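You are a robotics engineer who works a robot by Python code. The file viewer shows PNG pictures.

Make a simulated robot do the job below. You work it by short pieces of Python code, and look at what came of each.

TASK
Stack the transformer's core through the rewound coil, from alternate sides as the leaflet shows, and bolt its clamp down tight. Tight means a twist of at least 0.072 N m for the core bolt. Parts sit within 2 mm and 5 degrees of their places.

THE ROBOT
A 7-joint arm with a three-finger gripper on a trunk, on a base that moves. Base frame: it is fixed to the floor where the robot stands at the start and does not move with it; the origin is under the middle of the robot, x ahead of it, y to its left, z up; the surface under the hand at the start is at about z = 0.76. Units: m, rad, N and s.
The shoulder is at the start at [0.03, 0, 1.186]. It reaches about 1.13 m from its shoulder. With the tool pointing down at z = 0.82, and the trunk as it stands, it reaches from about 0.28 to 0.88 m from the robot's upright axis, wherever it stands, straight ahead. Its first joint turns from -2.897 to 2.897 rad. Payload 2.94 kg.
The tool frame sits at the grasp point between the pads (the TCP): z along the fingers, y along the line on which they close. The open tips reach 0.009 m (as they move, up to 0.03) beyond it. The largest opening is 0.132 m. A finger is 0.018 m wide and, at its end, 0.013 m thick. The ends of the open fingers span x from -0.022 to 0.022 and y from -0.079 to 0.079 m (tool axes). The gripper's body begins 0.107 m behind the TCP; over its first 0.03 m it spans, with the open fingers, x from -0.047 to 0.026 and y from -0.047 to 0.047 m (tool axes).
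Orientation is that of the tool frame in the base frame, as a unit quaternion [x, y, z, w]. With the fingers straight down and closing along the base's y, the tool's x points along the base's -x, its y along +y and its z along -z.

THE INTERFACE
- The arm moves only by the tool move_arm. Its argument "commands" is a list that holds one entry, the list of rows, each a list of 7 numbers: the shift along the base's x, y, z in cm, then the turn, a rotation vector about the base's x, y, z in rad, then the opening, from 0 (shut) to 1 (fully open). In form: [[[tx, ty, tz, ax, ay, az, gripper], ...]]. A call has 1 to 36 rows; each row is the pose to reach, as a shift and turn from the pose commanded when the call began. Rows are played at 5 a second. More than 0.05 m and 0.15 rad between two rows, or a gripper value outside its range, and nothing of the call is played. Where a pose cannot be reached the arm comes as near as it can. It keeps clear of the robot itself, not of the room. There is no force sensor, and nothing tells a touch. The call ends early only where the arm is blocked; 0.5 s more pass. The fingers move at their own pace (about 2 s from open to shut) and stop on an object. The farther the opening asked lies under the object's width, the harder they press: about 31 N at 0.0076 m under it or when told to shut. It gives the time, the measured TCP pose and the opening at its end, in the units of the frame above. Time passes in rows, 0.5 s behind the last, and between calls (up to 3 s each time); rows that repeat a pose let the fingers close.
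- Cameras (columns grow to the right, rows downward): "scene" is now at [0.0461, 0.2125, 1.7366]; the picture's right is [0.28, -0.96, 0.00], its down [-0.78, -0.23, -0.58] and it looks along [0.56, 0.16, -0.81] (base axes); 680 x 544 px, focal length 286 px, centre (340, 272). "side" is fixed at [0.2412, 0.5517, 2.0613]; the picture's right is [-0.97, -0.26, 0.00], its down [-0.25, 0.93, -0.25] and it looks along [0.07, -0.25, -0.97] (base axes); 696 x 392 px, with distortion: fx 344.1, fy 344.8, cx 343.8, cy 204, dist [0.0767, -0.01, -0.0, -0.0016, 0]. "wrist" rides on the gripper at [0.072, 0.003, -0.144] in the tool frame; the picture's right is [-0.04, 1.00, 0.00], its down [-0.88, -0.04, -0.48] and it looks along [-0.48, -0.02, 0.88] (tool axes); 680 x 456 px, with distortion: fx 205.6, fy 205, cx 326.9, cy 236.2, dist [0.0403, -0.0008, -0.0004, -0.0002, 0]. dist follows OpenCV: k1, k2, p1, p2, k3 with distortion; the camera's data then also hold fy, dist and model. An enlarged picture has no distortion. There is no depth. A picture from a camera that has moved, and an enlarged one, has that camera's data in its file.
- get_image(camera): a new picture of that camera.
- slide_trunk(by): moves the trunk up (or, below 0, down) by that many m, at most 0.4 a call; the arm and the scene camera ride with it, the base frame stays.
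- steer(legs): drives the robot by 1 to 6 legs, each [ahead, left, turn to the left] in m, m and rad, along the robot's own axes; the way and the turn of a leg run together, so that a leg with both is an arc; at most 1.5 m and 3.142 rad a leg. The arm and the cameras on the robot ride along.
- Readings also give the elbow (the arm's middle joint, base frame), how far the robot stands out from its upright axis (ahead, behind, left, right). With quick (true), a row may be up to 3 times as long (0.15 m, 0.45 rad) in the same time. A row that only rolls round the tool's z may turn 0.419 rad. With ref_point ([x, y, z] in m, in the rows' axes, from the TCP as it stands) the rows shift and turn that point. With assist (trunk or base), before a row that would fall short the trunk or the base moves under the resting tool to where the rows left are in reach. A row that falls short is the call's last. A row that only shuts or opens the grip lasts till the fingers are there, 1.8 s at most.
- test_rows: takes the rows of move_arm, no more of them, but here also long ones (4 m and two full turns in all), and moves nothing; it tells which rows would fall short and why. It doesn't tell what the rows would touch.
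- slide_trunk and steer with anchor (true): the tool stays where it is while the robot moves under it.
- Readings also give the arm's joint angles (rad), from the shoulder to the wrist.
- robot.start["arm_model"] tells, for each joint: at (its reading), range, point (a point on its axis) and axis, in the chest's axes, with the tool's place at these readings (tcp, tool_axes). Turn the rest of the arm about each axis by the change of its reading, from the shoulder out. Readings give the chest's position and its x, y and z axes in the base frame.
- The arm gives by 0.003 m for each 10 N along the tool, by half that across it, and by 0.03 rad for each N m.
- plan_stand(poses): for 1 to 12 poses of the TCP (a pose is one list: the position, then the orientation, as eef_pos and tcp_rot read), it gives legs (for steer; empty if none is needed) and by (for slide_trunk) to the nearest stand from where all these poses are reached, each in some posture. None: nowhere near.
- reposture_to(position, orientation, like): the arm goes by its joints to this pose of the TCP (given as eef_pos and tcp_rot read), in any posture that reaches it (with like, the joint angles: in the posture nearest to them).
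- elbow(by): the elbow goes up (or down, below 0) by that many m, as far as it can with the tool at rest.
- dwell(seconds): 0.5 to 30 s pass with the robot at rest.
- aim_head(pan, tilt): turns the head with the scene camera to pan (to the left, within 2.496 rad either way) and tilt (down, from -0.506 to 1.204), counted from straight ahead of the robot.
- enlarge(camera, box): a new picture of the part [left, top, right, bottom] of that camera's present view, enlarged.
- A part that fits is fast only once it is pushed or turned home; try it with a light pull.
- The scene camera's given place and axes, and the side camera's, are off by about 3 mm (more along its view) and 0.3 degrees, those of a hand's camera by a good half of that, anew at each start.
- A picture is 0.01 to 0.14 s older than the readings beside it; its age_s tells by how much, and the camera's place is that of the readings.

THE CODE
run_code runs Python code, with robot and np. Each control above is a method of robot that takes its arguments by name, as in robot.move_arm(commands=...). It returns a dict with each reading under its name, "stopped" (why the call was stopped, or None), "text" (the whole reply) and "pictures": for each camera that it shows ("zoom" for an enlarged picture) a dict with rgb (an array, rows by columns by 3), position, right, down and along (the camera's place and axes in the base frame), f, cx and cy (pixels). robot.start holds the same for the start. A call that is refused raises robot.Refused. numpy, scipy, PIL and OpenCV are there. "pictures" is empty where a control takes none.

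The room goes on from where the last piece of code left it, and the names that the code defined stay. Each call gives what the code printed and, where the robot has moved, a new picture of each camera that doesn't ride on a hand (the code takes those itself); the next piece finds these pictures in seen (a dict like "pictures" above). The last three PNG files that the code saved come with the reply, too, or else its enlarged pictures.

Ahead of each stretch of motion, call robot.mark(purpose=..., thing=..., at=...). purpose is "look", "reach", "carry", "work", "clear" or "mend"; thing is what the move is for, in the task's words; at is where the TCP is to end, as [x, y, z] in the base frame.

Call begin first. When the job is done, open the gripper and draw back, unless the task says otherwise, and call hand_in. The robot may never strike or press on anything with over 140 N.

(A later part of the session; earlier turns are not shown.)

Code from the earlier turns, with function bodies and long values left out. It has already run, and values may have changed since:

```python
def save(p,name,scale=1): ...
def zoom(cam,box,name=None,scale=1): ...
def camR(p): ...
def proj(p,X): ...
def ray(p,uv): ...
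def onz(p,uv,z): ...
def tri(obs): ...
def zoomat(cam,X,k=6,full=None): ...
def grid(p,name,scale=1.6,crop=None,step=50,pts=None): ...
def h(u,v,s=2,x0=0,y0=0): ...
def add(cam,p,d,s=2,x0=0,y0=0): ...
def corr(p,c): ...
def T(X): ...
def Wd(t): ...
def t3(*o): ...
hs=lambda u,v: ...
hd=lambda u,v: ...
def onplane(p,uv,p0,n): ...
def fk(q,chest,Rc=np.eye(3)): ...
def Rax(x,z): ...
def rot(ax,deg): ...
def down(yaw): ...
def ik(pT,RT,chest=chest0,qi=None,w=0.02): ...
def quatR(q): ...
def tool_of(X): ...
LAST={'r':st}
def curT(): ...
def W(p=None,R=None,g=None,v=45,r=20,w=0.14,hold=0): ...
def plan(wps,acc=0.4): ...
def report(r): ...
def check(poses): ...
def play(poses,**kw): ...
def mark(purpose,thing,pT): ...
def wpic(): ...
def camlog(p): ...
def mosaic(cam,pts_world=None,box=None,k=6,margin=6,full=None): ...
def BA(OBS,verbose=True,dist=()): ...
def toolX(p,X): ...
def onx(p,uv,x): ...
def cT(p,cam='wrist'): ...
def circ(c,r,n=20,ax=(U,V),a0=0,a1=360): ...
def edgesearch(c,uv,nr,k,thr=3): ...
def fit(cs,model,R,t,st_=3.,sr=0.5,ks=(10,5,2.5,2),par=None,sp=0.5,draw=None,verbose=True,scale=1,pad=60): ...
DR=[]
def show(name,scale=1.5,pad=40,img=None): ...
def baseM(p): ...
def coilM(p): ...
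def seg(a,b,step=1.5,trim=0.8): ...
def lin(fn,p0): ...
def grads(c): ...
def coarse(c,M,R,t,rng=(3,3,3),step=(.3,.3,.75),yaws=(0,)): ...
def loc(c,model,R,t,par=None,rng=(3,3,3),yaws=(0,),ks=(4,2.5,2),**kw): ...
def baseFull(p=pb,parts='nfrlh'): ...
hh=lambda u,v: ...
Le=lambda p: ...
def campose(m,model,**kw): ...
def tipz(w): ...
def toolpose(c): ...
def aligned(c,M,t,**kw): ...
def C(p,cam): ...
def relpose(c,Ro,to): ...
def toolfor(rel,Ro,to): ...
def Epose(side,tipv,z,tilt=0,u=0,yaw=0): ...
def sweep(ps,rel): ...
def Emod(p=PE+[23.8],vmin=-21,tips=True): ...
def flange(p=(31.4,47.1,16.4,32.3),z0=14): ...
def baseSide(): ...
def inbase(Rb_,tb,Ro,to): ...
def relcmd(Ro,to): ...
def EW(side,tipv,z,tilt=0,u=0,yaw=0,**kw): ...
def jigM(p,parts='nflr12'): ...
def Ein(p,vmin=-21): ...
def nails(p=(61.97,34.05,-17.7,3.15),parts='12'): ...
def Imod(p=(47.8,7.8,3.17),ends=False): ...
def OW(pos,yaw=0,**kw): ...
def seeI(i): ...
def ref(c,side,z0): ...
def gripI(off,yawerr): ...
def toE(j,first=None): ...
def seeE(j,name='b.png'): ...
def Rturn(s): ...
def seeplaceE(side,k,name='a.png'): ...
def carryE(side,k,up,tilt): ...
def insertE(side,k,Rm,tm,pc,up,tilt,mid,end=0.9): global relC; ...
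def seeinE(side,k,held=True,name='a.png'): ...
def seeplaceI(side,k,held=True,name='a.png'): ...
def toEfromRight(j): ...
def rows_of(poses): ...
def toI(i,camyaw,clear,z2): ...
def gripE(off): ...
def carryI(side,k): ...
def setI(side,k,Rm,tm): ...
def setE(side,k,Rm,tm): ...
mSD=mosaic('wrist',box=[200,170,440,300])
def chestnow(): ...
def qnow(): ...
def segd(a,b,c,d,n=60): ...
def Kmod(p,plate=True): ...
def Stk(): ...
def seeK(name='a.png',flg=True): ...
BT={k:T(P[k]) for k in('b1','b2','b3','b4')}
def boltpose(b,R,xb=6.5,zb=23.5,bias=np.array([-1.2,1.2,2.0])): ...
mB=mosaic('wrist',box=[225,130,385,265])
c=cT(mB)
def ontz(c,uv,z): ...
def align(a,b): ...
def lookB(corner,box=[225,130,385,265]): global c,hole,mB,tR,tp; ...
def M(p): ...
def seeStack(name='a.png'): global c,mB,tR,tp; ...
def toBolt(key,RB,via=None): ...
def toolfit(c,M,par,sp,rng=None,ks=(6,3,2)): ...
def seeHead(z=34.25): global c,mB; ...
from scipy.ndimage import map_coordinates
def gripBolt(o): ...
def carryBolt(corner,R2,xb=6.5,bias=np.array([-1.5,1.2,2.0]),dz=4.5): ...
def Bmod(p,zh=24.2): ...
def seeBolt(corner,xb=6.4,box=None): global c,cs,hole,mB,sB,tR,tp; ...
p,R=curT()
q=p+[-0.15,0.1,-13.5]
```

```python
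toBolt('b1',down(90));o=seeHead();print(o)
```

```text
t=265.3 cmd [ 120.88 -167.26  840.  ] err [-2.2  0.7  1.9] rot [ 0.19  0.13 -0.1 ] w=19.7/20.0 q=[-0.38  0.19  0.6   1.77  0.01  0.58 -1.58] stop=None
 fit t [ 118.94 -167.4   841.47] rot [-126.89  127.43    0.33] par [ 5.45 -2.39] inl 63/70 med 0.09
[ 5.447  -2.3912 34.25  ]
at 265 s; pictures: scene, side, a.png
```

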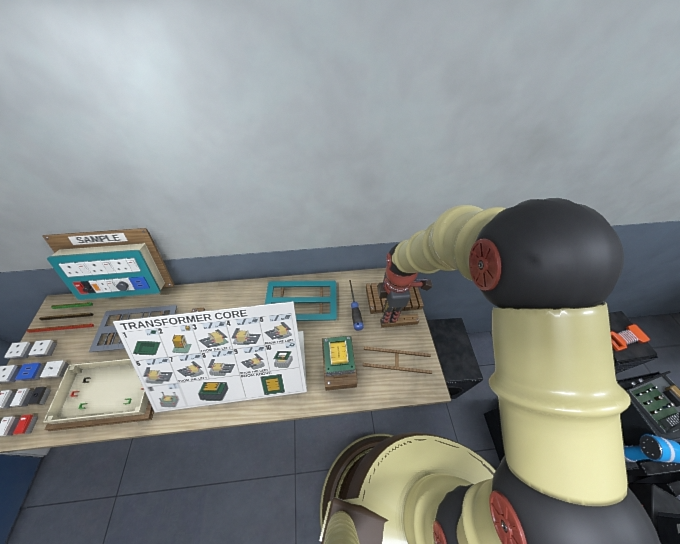

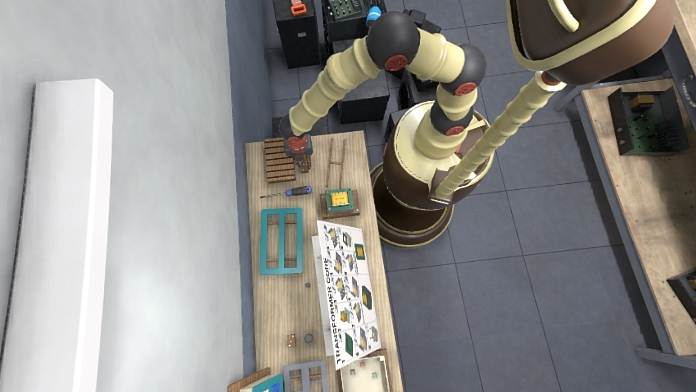

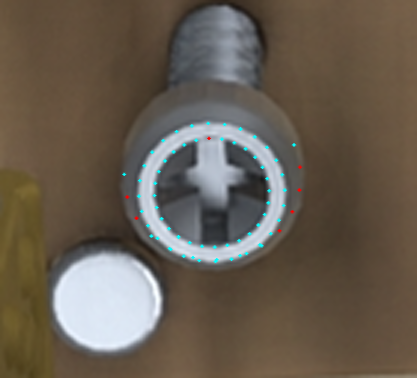

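```python
mS2=mosaic('wrist',box=[230,250,440,330]);cS2=cT(mS2)
p,R=curT();g=p+R@(o-[6.5,-0.5,24.2])
play(plan([W([g[0],g[1],p[2]-4],R,17,v=4,r=1),W(g,R,14,v=6)])+[(g,R,2)]);assert 0.007<LAST['r']['width']<0.0105
carryBolt('NL',down(90),bias=np.array([-2.0,1.2,2.0]));holeT,pp=seeBolt('NL')
```

```text
t=267.0 cmd [ 122.78 -166.21  829.95] err [-1.6 -0.2  0.9] rot [ 0.22 -0.13 -0.36] w=8.5/2.0 q=[-0.39  0.21  0.61  1.76  0.    0.56 -1.57] stop=None
t=270.1 cmd [-38.    37.3  927.07] err [-0.4  1.   2.1] rot [ 0.    0.   -0.36] w=8.5/2.0 q=[-0.93 -0.14  0.57  2.03  0.    0.67 -1.02] stop=None
 fit t [  0.84   0.81 857.33] rot [-0.26 -0.03  0.11] par [] inl 481/594 med 0.35
 fit t [-38.95  38.74 929.92] rot [-127.14  127.36    0.12] par [ 6.83 -0.47  7.18  0.13] inl 95/102 med 0.31
hole in tool [ 6.117   0.2263 72.7504] head,tip [ 6.8346 -0.4708  7.1826  0.1303]
at 270 s; pictures: scene, side, b.png, c.png
```

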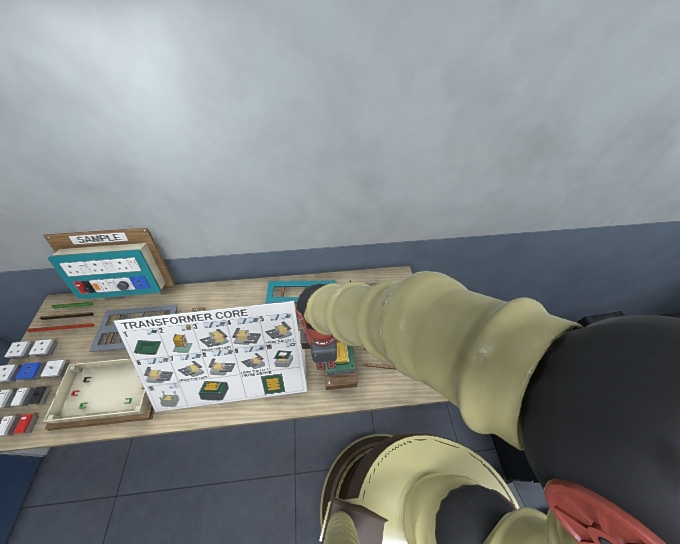

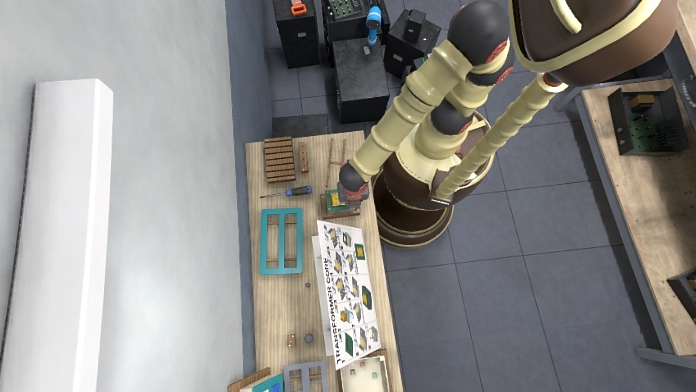

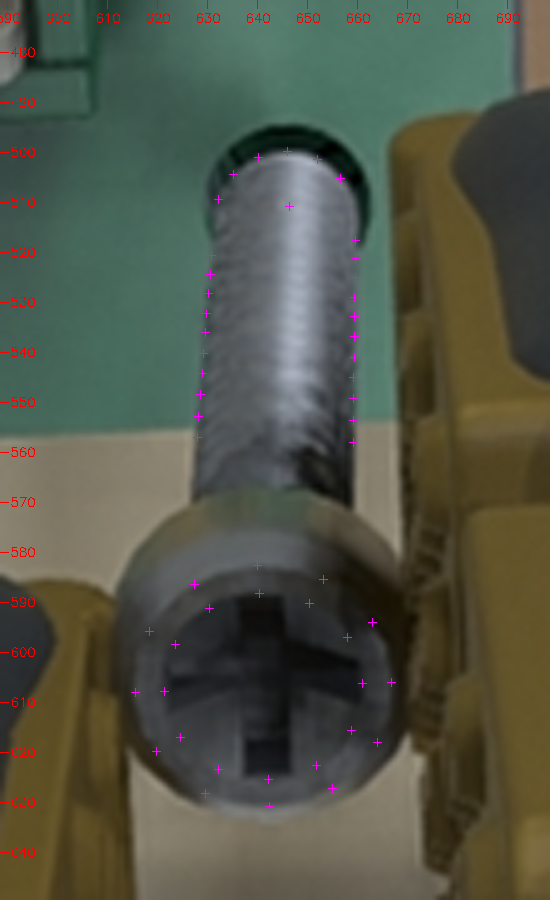

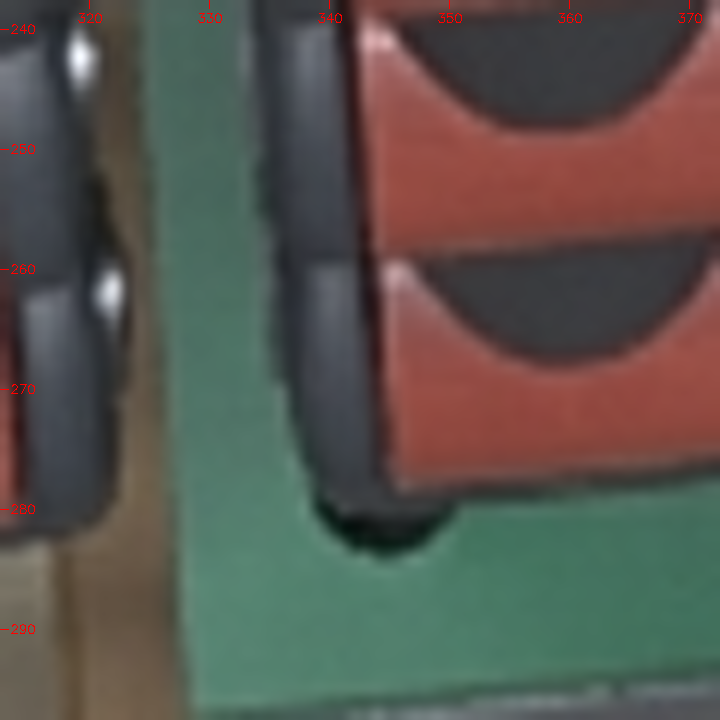

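```python
p,R=curT();q=p+[-0.3,1.0,0]
play(plan([W(q+[0,0,-2.5],v=2.5,r=1),W(q+[0,0,-9],v=3.5)]));holeT,pp=seeBolt('NL')
```

```text
t=270.9 cmd [-38.3   38.3  918.07] err [-0.5  0.7  2.2] rot [ 0.    0.   -0.36] w=8.5/2.0 q=[-0.93 -0.12  0.58  2.03  0.    0.65 -1.02] stop=None
 fit t [  0.07   1.06 857.01] rot [-0.16  0.08  0.03] par [] inl 458/594 med 0.34
 fit t [-39.89  39.76 920.31] rot [-127.06  127.47    0.14] par [ 6.83 -0.47  6.02  0.1 ] inl 96/102 med 0.21
hole in tool [ 6.804  -0.0247 63.3301] head,tip [ 6.8273 -0.4739  6.0236  0.1001]
at 271 s; pictures: scene, side, b.png, c.png
```

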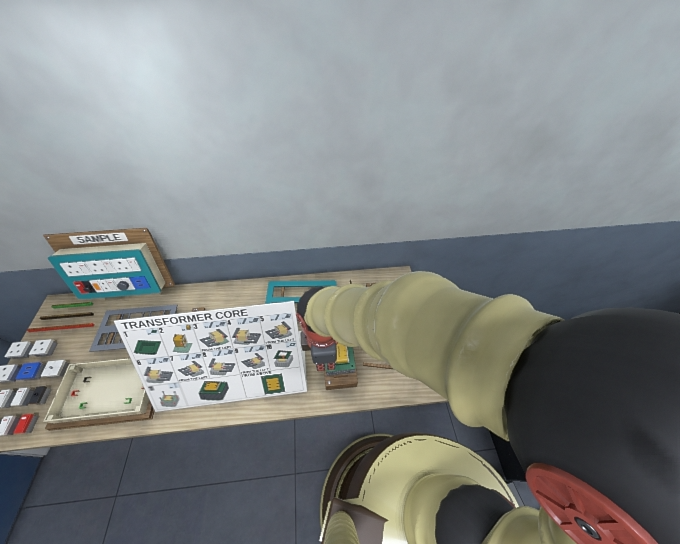

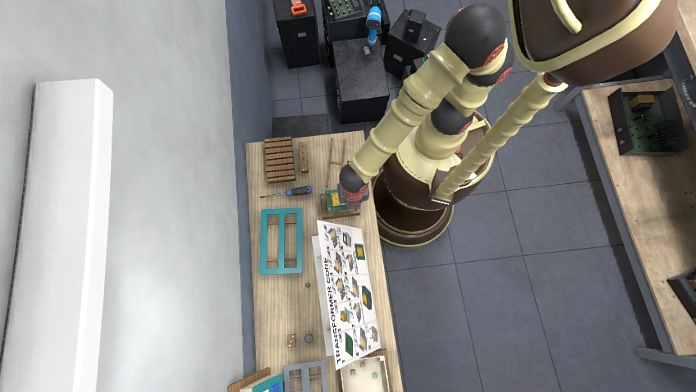

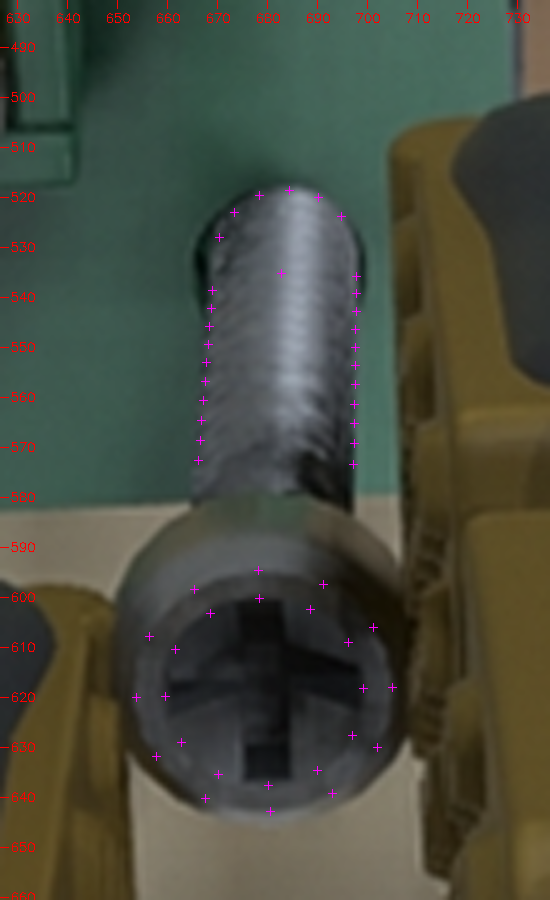

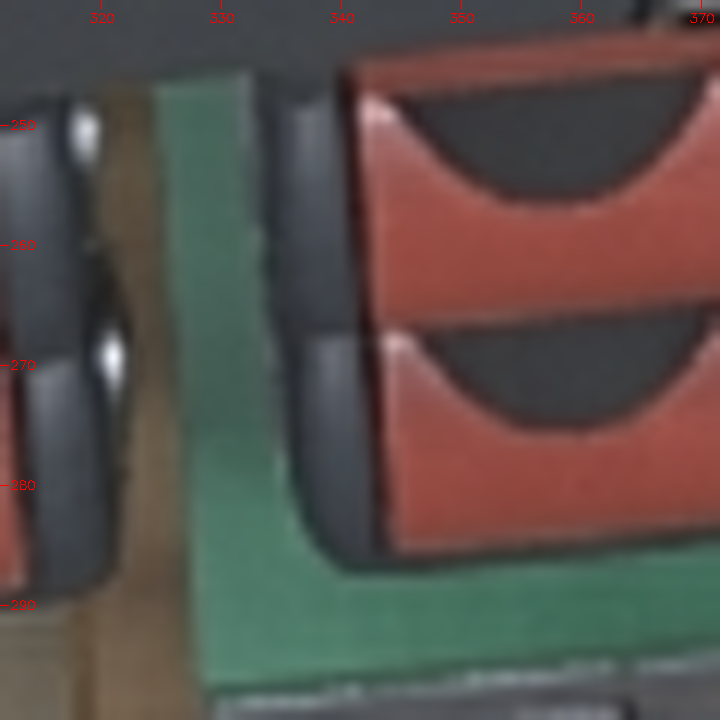

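```python
def sinkBolt(corner,d,z0,pp0):
    p,R=curT();q=p+d
    play(plan([W(q+[0,0,-3],v=3,r=1),W(q+[0,0,45.5-z0],v=5)]));h1,p1=seeBolt(corner)
    assert abs(h1[2]-45.5)<1.3 and np.abs(p1[:2]-pp0[:2]).max()<.3,(h1,p1)
    q=curT()[0]+[0,0,32.4-h1[2]];play(plan([W(q,v=4)]));h2,p2=seeBolt(corner)
    assert h2[2]<34.6 and np.abs(p2[:2]-pp0[:2]).max()<.5,(h2,p2)
    mark('clear','core bolt',q);play([(q,R,17)]);return seeBolt(corner)
holeT,pp=sinkBolt('NL',np.array([-0.15,0.25,0]),holeT[2],pp)
```

```text
t=272.2 cmd [-38.45  38.55 900.24] err [-0.7  1.1  1.7] rot [ 0.    0.   -0.36] w=8.5/2.0 q=[-0.93 -0.1   0.61  2.03  0.    0.61 -1.02] stop=None
 fit t [  0.56   0.84 856.55] rot [-0.02  0.09  0.19] par [] inl 449/594 med 0.33
 fit t [-39.65  39.42 901.44] rot [-127.05  127.44    0.13] par [ 6.32 -0.52  7.29  0.08] inl 36/102 med 0.68
hole in tool [ 6.7821 -0.1386 44.8243] head,tip [ 6.3248 -0.517   7.2933  0.0815]
Traceback (most recent call last):
  File "code127", line 8, in <module>
    holeT,pp=sinkBolt('NL',np.array([-0.15,0.25,0]),holeT[2],pp)
             ~~~~~~~~^^^^^^^^^^^^^^^^^^^^^^^^^^^^^^^^^^^^^^^^^^^
  File "code127", line 4, in sinkBolt
    assert abs(h1[2]-45.5)<1.3 and np.abs(p1[:2]-pp0[:2]).max()<.3,(h1,p1)
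           ^^^^^^^^^^^^^^^^^^^^^^^^^^^^^^^^^^^^^^^^^^^^^^^^^^^^^^^
AssertionError: (array([ 6.7821, -0.1386, 44.8243]), array([ 6.3248, -0.517 ,  7.2933,  0.0815]))
at 272 s; pictures: scene, side, b.png, c.png
```

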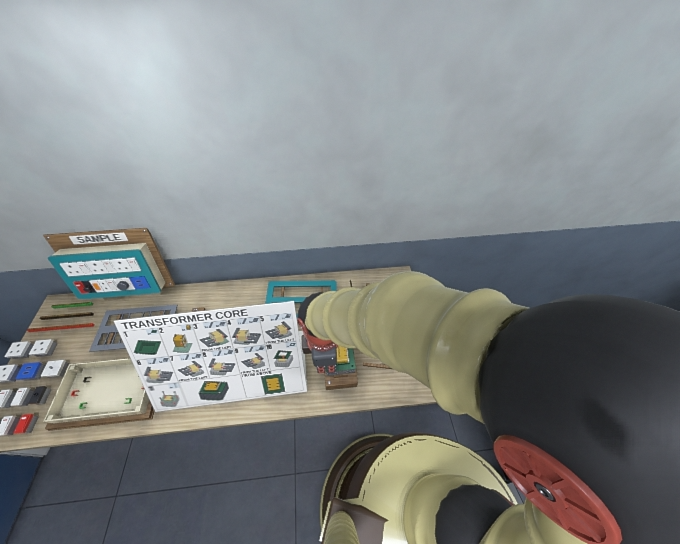

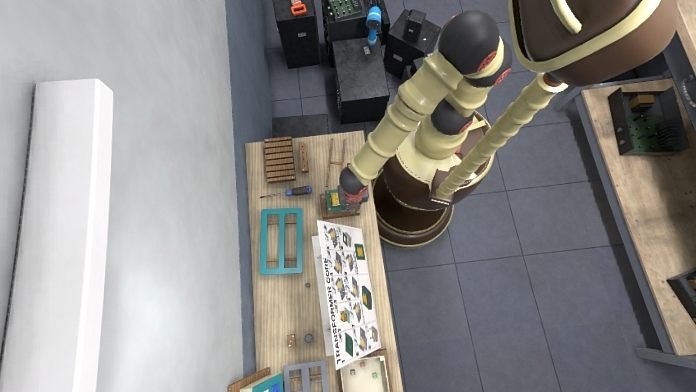

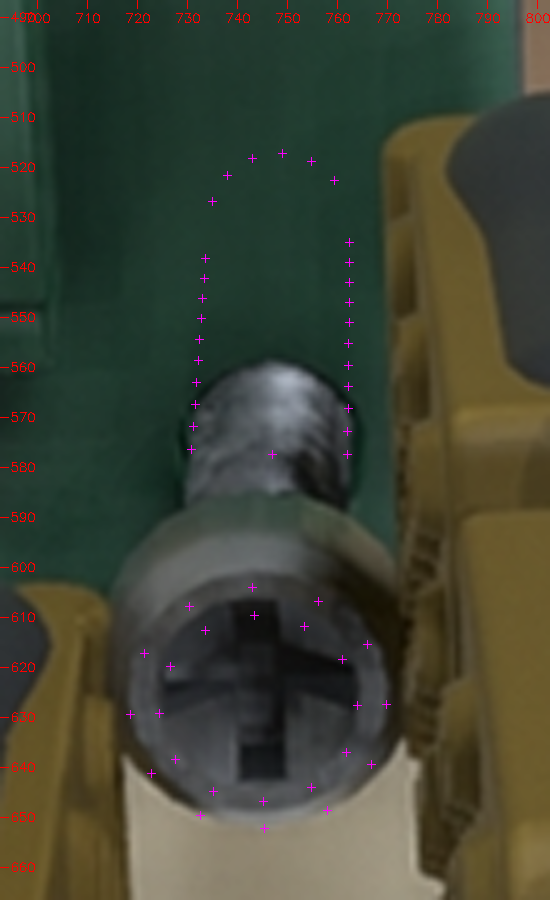

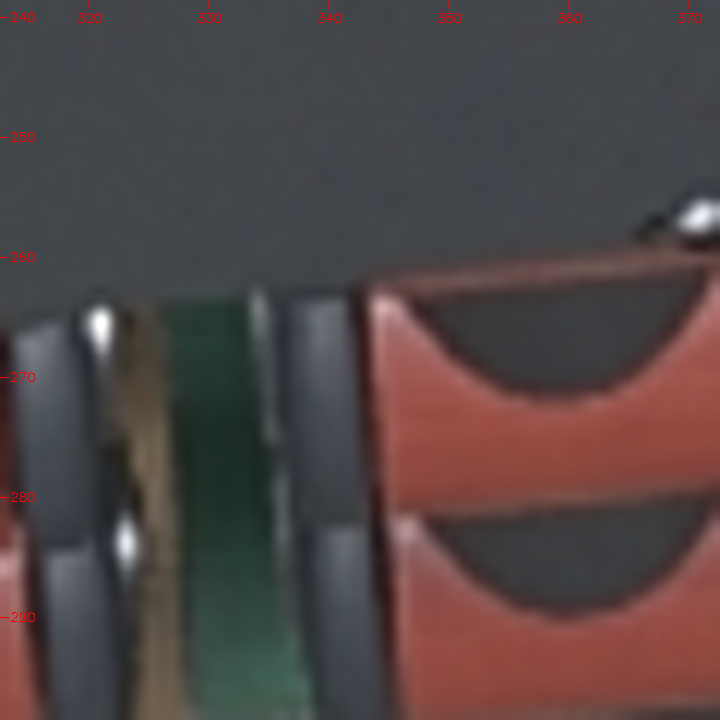

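```python
p,R=curT();q=p+[-0.1,0,-12.6];play(plan([W(q,v=4)]));h2,p2=seeBolt('NL');grid(mB,'a.png',1)
assert h2[2]<34.6
mark('clear','core bolt',q);play([(q,R,17)]);holeT,pp=seeBolt('NL')
```

```text
t=273.5 cmd [-38.55  38.55 887.64] err [-0.3  0.9  1.5] rot [ 0.06 -0.1  -0.2 ] w=8.5/2.0 q=[-0.94 -0.09  0.62  2.03  0.    0.57 -1.02] stop=None
 fit t [  2.03   0.03 856.55] rot [-0.09  0.15  0.05] par [] inl 429/594 med 0.32
 fit t [-38.6   39.37 889.08] rot [-127.02  127.45    0.02] par [ 6.05 -0.5   6.38 -1.1 ] inl 46/102 med 0.59
hole in tool [ 7.3941 -0.6095 32.4725] head,tip [ 6.0455 -0.4977  6.3753 -1.1046]
t=274.2 cmd [-38.55  38.55 887.64] err [-0.2  0.5  1.9] rot [ 0.   0.  -0.2] w=16.6/17.0 q=[-0.93 -0.09  0.62  2.03  0.    0.58 -1.02] stop=None
 fit t [  2.05   0.01 856.48] rot [-0.11  0.11  0.06] par [] inl 427/594 med 0.35
 fit t [-38.53  38.95 889.43] rot [ 127.04 -127.48   -0.08] par [ 6.06 -0.39  6.4   0.  ] inl 22/102 med 0.90
hole in tool [ 6.9872 -0.6098 32.9339] head,tip [ 6.0555 -0.3851  6.4     0.    ]
at 274 s; pictures: scene, side, a.png, b.png, c.png
```

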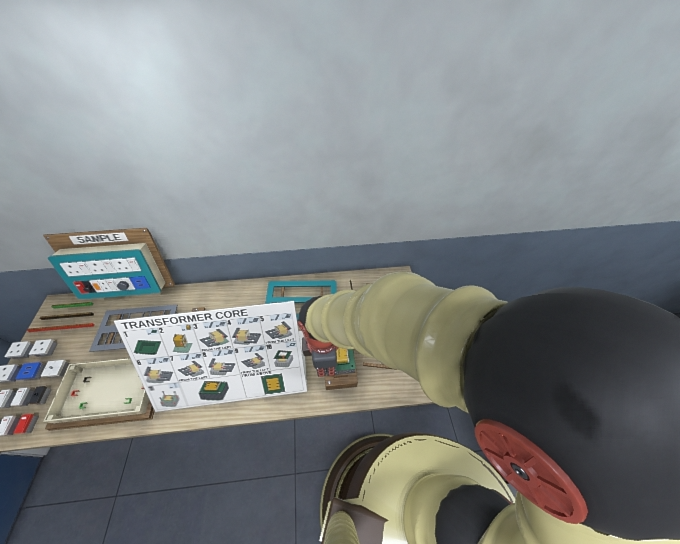

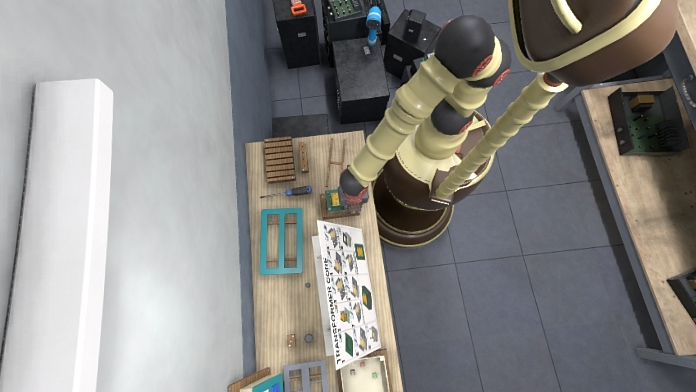

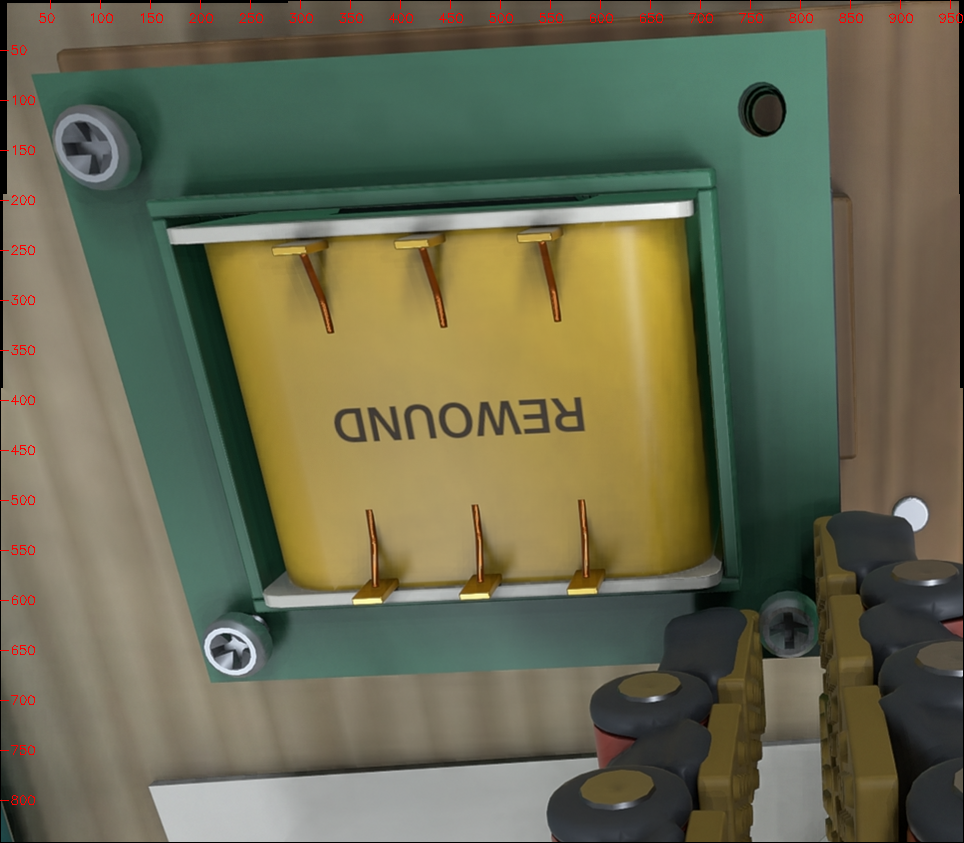

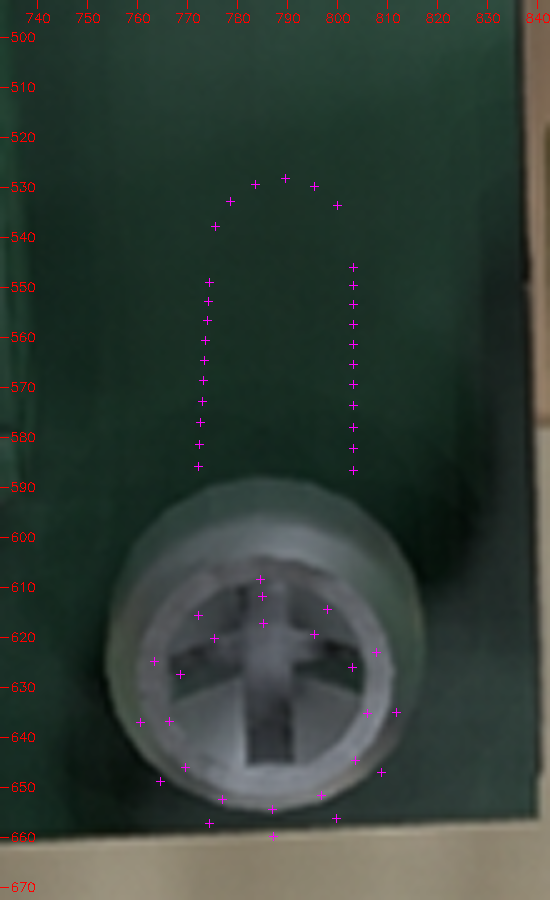

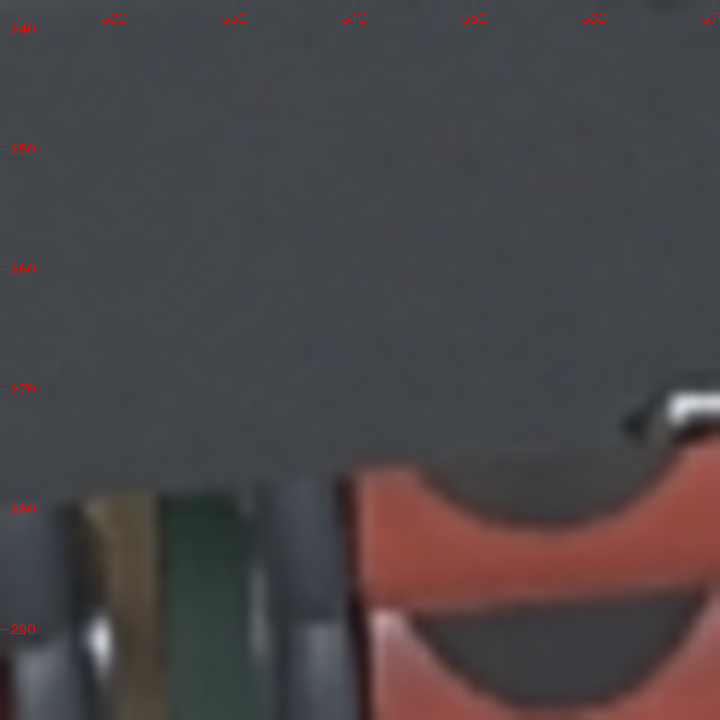

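```python
grid(mS2,'a.png',1.0);grid(mSD,'b.png',0.9)
sS=zoomat('side',Wd([195,-65,777]));grid(sS,'c.png',2)
```

```text
at 274 s; pictures: a.png, b.png, c.png
```

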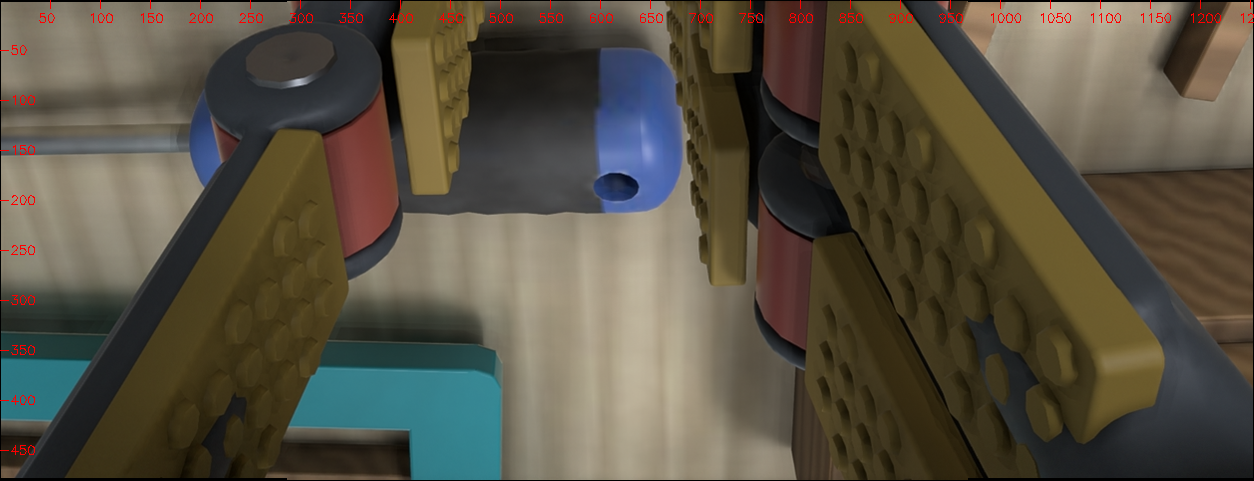

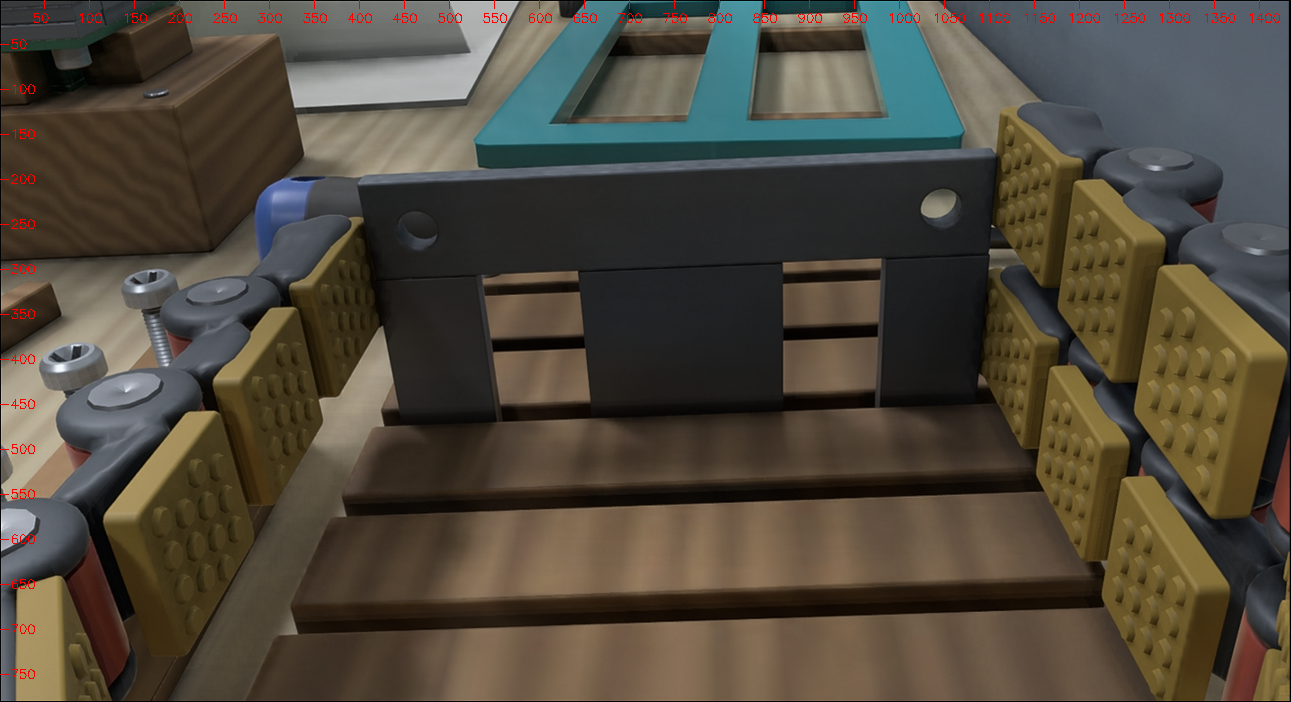

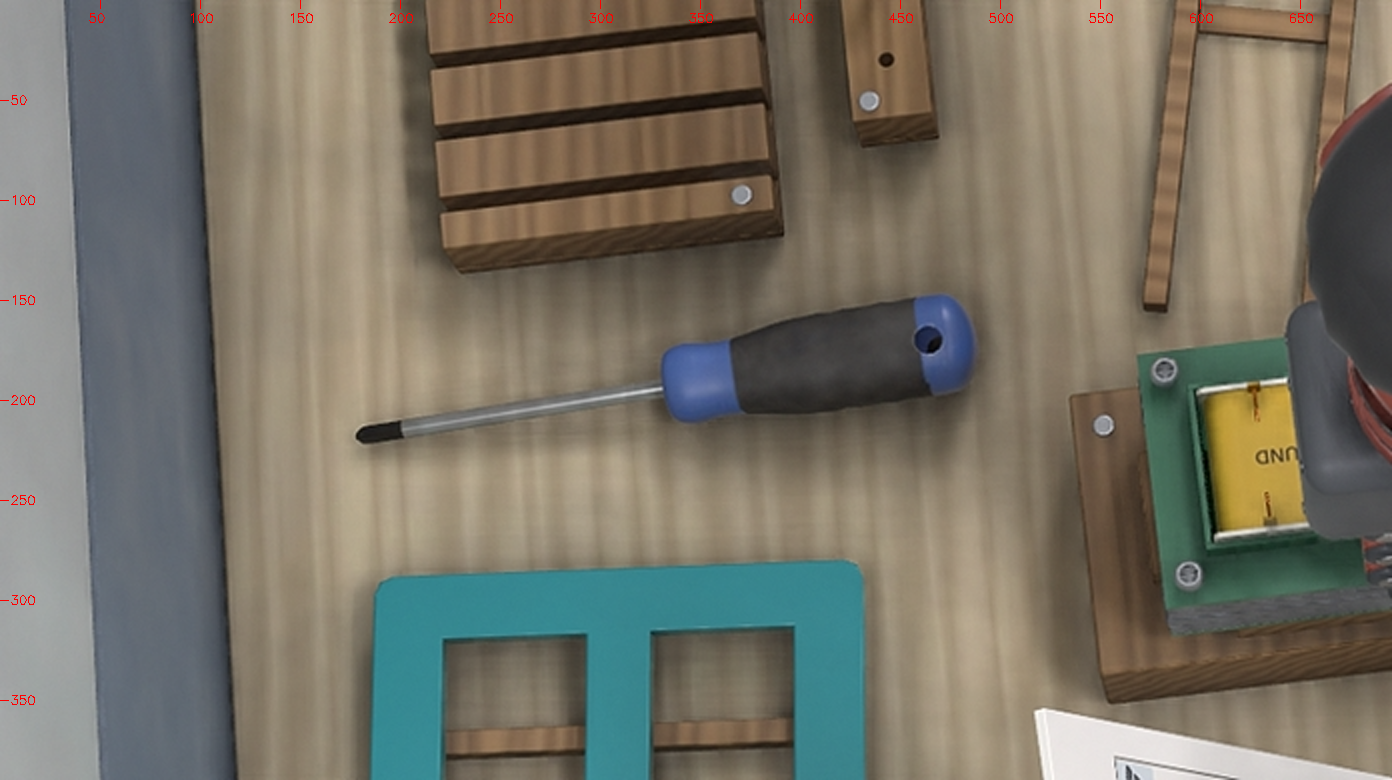

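```python
def seeHead(z=34.25,xb=6.5):
    global mB,c
    mB=mosaic('wrist',box=[290,185,370,245]);c=cT(mB);DR.clear();tp,tR=toolpose(c)
    M=np.vstack([circ((0,0,z),2.85,28),circ((0,0,z),3.62,28),circ((0,0,z+2.3),4.42,14,a0=70,a1=290)])
    best=None;G=c['blur'].mean(2);f=lambda a:map_coordinates(G,[a[:,1],a[:,0]],order=1)
    for x in np.arange(xb-3,xb+3.1,.4):
        for y in np.arange(-3.5,2.6,.4):
            X=(M[:,:3]+[x,y,0])@tR.T+tp;uv=proj(c,X);tg=proj(c,X+M[:,3:]@tR.T*.1)-uv;tg/=np.linalg.norm(tg,axis=1)[:,None];nr=np.stack([tg[:,1],-tg[:,0]],1)
            s=np.abs(f(uv+1.5*nr)-f(uv-1.5*nr)).sum()
            if best is None or s>best[0]: best=(s,x,y)
    pp=toolfit(c,lambda p:M+[p[0],p[1],0,0,0,0],best[1:],1.0,ks=(2.5,2));show('a.png',3)
    return np.array([pp[0],pp[1],z])
RB=down(90);p,R=curT();g=boltpose(np.array([*BT['b2'][:2],807.5]),RB,xb=-6.5)+[1.6,1.2,0];mark('reach','core bolt',g)
ps=plan([W([p[0],p[1],916],v=25,r=10),W([45,-90,918],RB,20,r=60),W(g+[0,0,36],r=22),W(g+[0,0,11],v=18)])
play(ps);o=seeHead(xb=-6.5);print(o)
```

```text
t=276.8 cmd [ 122.38 -207.11  840.  ] err [-1.1 -0.1  1.5] rot [ 0.1   0.06 -0.1 ] w=19.9/20.0 q=[-0.3   0.19  0.61  1.75  0.    0.58 -1.66] stop=None
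 fit t [ 120.18 -205.95  842.72] rot [-126.99  127.41    0.19] par [-6.1  -0.68] inl 63/70 med 0.11
[-6.1025 -0.6766 34.25  ]
at 277 s; pictures: scene, side, a.png
```

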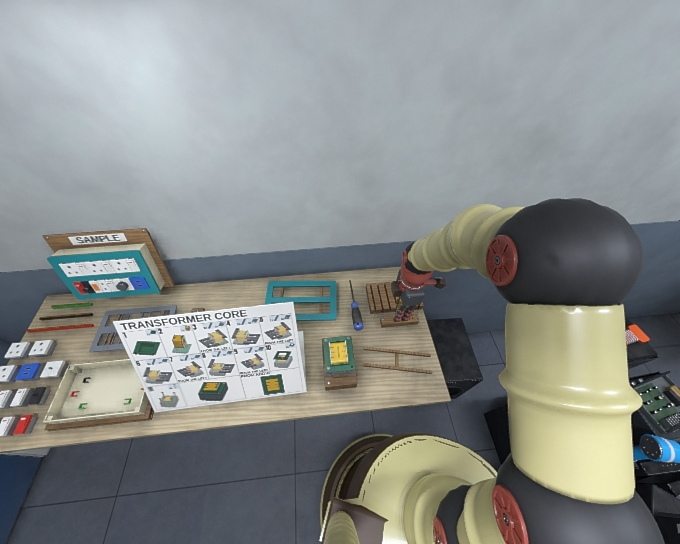

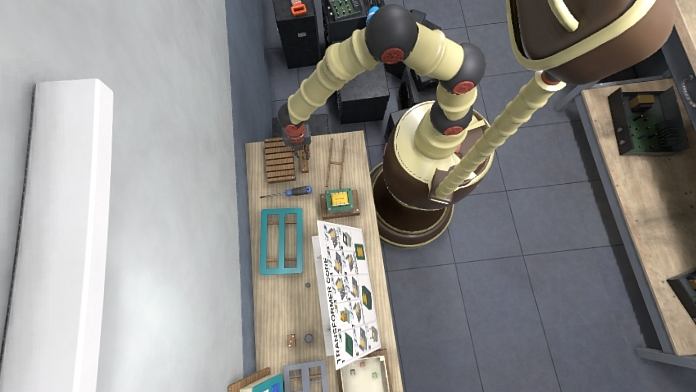

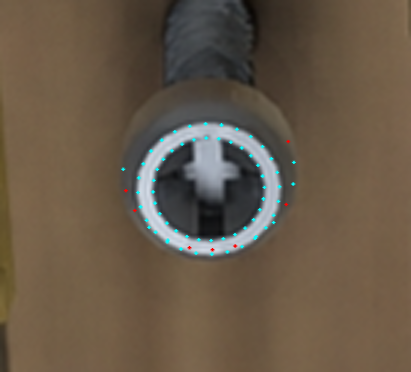

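```python
sS2=zoomat('scene',Wd([195,-65,777]));sS=zoomat('side',Wd([195,-65,777]))
fullS=robot.get_image(camera='scene')['pictures']['scene'];fullD=robot.get_image(camera='side')['pictures']['side']
zb1=zoom('scene',[400,300,513,390]);zb2=zoom('side',[250,85,366,150])
p,R=curT();g=p+R@(o-[-6.5,-0.5,24.2])
play(plan([W(g,R,14,v=6)])+[(g,R,2)]);assert 0.007<LAST['r']['width']<0.0105
carryBolt('NR',down(90),xb=-6.5,bias=np.array([-1.6,0.8,2.0]));holeT,pp=seeBolt('NR',xb=-6.5)
```

```text
t=278.5 cmd [ 122.55 -207.5   829.95] err [-0.7  1.2  1.1] rot [-0.1  -0.06 -0.2 ] w=8.0/2.0 q=[-0.3   0.2   0.62  1.75  0.    0.56 -1.65] stop=None
t=281.6 cmd [-38.4  -39.3  927.07] err [-1.2  1.8  1.7] rot [-0.06  0.1  -0.2 ] w=8.0/2.0 q=[-0.75 -0.22  0.59  2.11  0.    0.66 -1.21] stop=None
 fit t [  1.12   1.05 857.57] rot [-0.15 -0.04  0.03] par [] inl 371/594 med 0.33
 fit t [-39.63 -37.91 929.59] rot [ 127.07 -127.39   -0.06] par [-6.38 -0.47 -5.86  0.37] inl 97/102 med 0.21
hole in tool [-6.9678 -0.8529 71.948 ] head,tip [-6.381  -0.4701 -5.8562  0.3734]
at 282 s; pictures: scene, side, b.png, c.png
```

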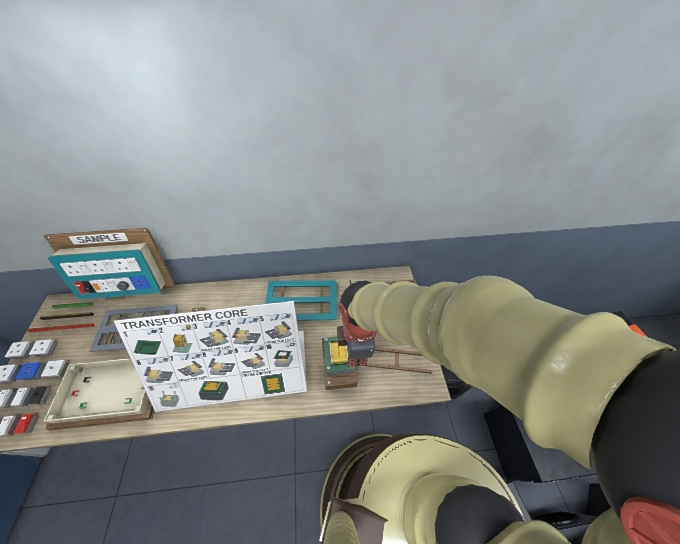

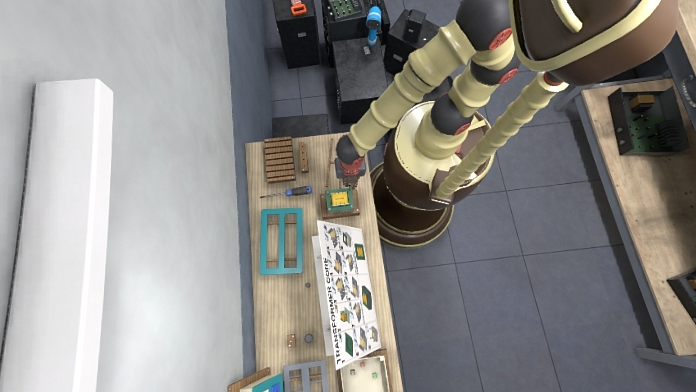

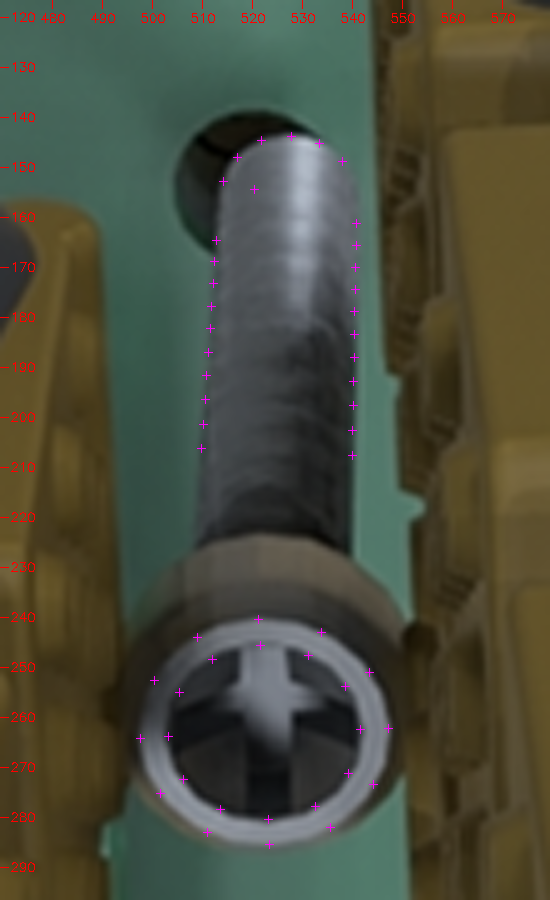

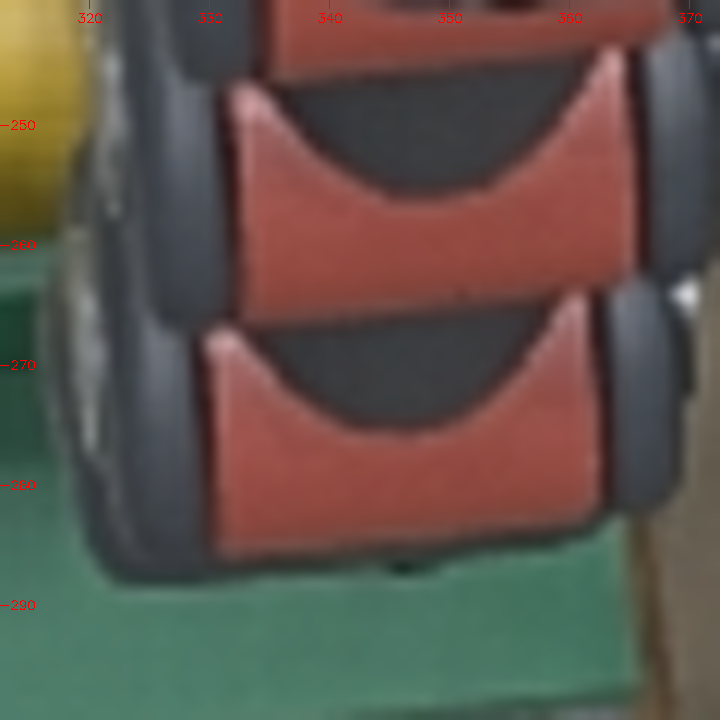

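```python
p,R=curT();q=p+[0.65,1.05,-3.0]
play([((p+q)/2+[0.2,0.3,0],R,2),(q,R,2)]);holeT,pp=seeBolt('NR',xb=-6.2)
```

```text
t=282.2 cmd [-37.75 -38.25 924.07] err [-0.4 -0.7  2.3] rot [-0.06  0.1  -0.2 ] w=8.0/2.0 q=[-0.75 -0.21  0.59  2.11  0.    0.65 -1.2 ] stop=None
 fit t [  0.21   0.13 857.16] rot [-0.12 -0.08  0.01] par [] inl 382/594 med 0.36
 fit t [-39.95 -37.65 926.19] rot [ 127.03 -127.36    0.04] par [-6.42 -0.48 -5.88  0.47] inl 97/102 med 0.20
hole in tool [-5.8931 -0.2167 69.0109] head,tip [-6.4156 -0.4797 -5.8786  0.4677]
at 282 s; pictures: scene, side, b.png, c.png
```

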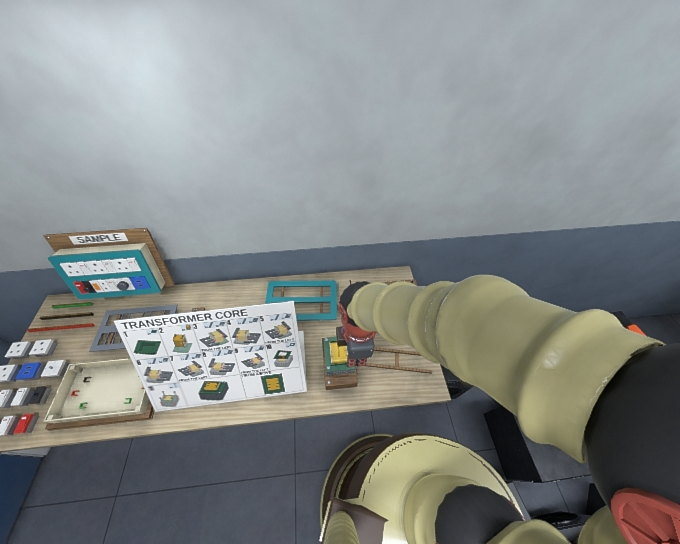

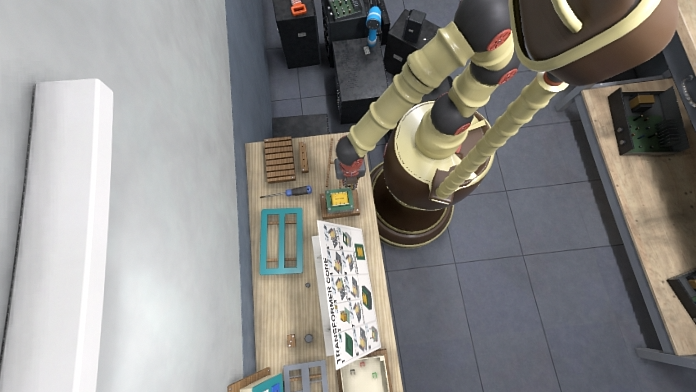

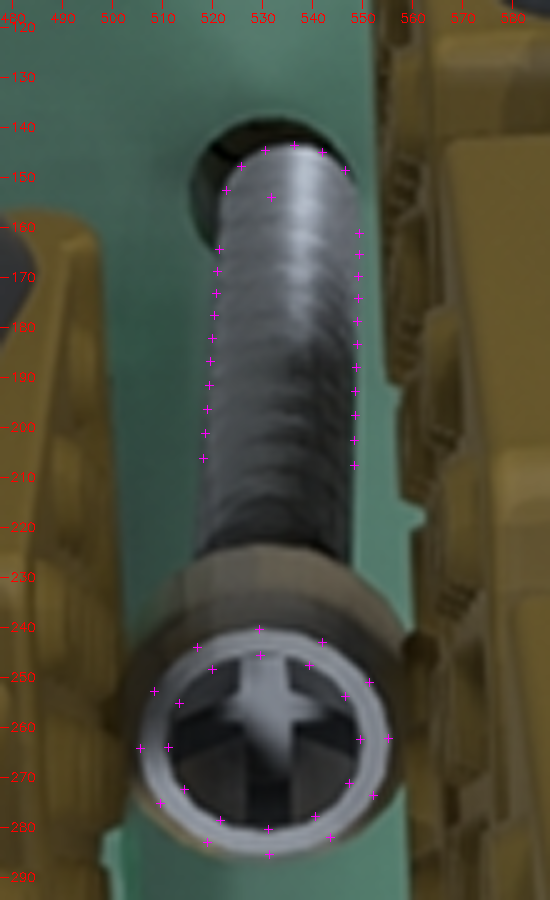

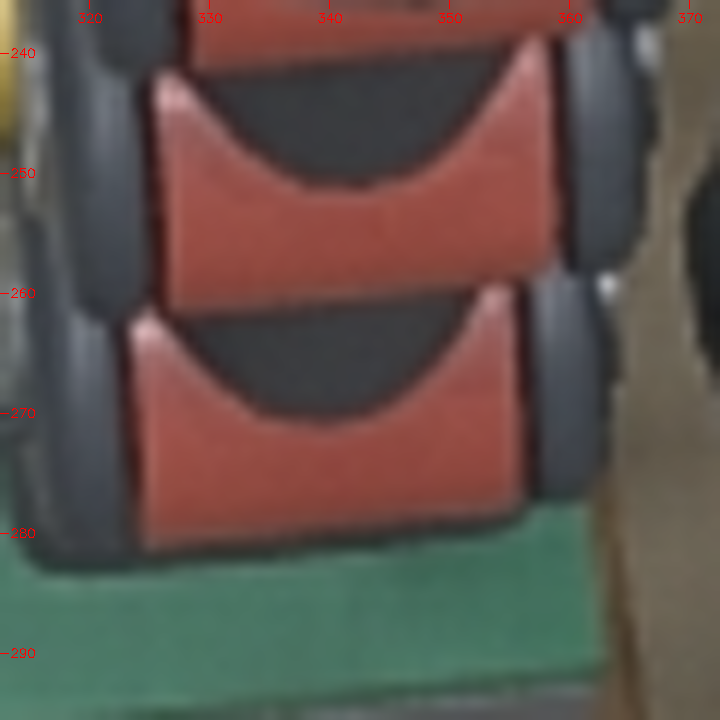

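```python
p,R=curT();q=p+[0.45,0,0]
play(plan([W(q+[0,0,-0.6],v=1.5,r=.3),W(q+[0,0,-7],v=3)]));h1,p1=seeBolt('NR',xb=-6.2)
assert h1[2]<63.3,h1
q=curT()[0]+[-0.15,-0.1,45.5-h1[2]];play(plan([W(q,v=5)]));h1,p1=seeBolt('NR',xb=-6.2)
```

```text
t=283.2 cmd [-37.3  -38.25 917.07] err [-1.8  1.3  1.2] rot [-0.06  0.1  -0.2 ] w=8.0/2.0 q=[-0.75 -0.2   0.6   2.1   0.    0.63 -1.2 ] stop=None
 fit t [  1.05   0.12 856.91] rot [-0.17 -0.07  0.04] par [] inl 382/594 med 0.36
 fit t [-38.52 -37.6  918.66] rot [ 127.05 -127.36    0.1 ] par [-6.44 -0.46 -7.72  0.31] inl 101/102 med 0.19
hole in tool [-5.8085  0.3798 61.7025] head,tip [-6.4428 -0.4601 -7.723   0.3123]
t=284.3 cmd [-37.45 -38.35 900.86] err [-0.5  1.2  0.9] rot [-0.06  0.1  -0.2 ] w=8.0/2.0 q=[-0.75 -0.18  0.63  2.1  -0.    0.59 -1.2 ] stop=None
 fit t [  1.56   1.42 857.38] rot [-0.11 -0.02  0.08] par [] inl 363/594 med 0.41
 fit t [-38.19 -35.81 902.82] rot [ 127.1  -127.36    0.06] par [-6.42 -0.47 -6.53  0.36] inl 70/102 med 0.22
hole in tool [-5.2359  0.2002 45.3867] head,tip [-6.418  -0.4749 -6.5289  0.3639]
at 284 s; pictures: scene, side, b.png, c.png
```

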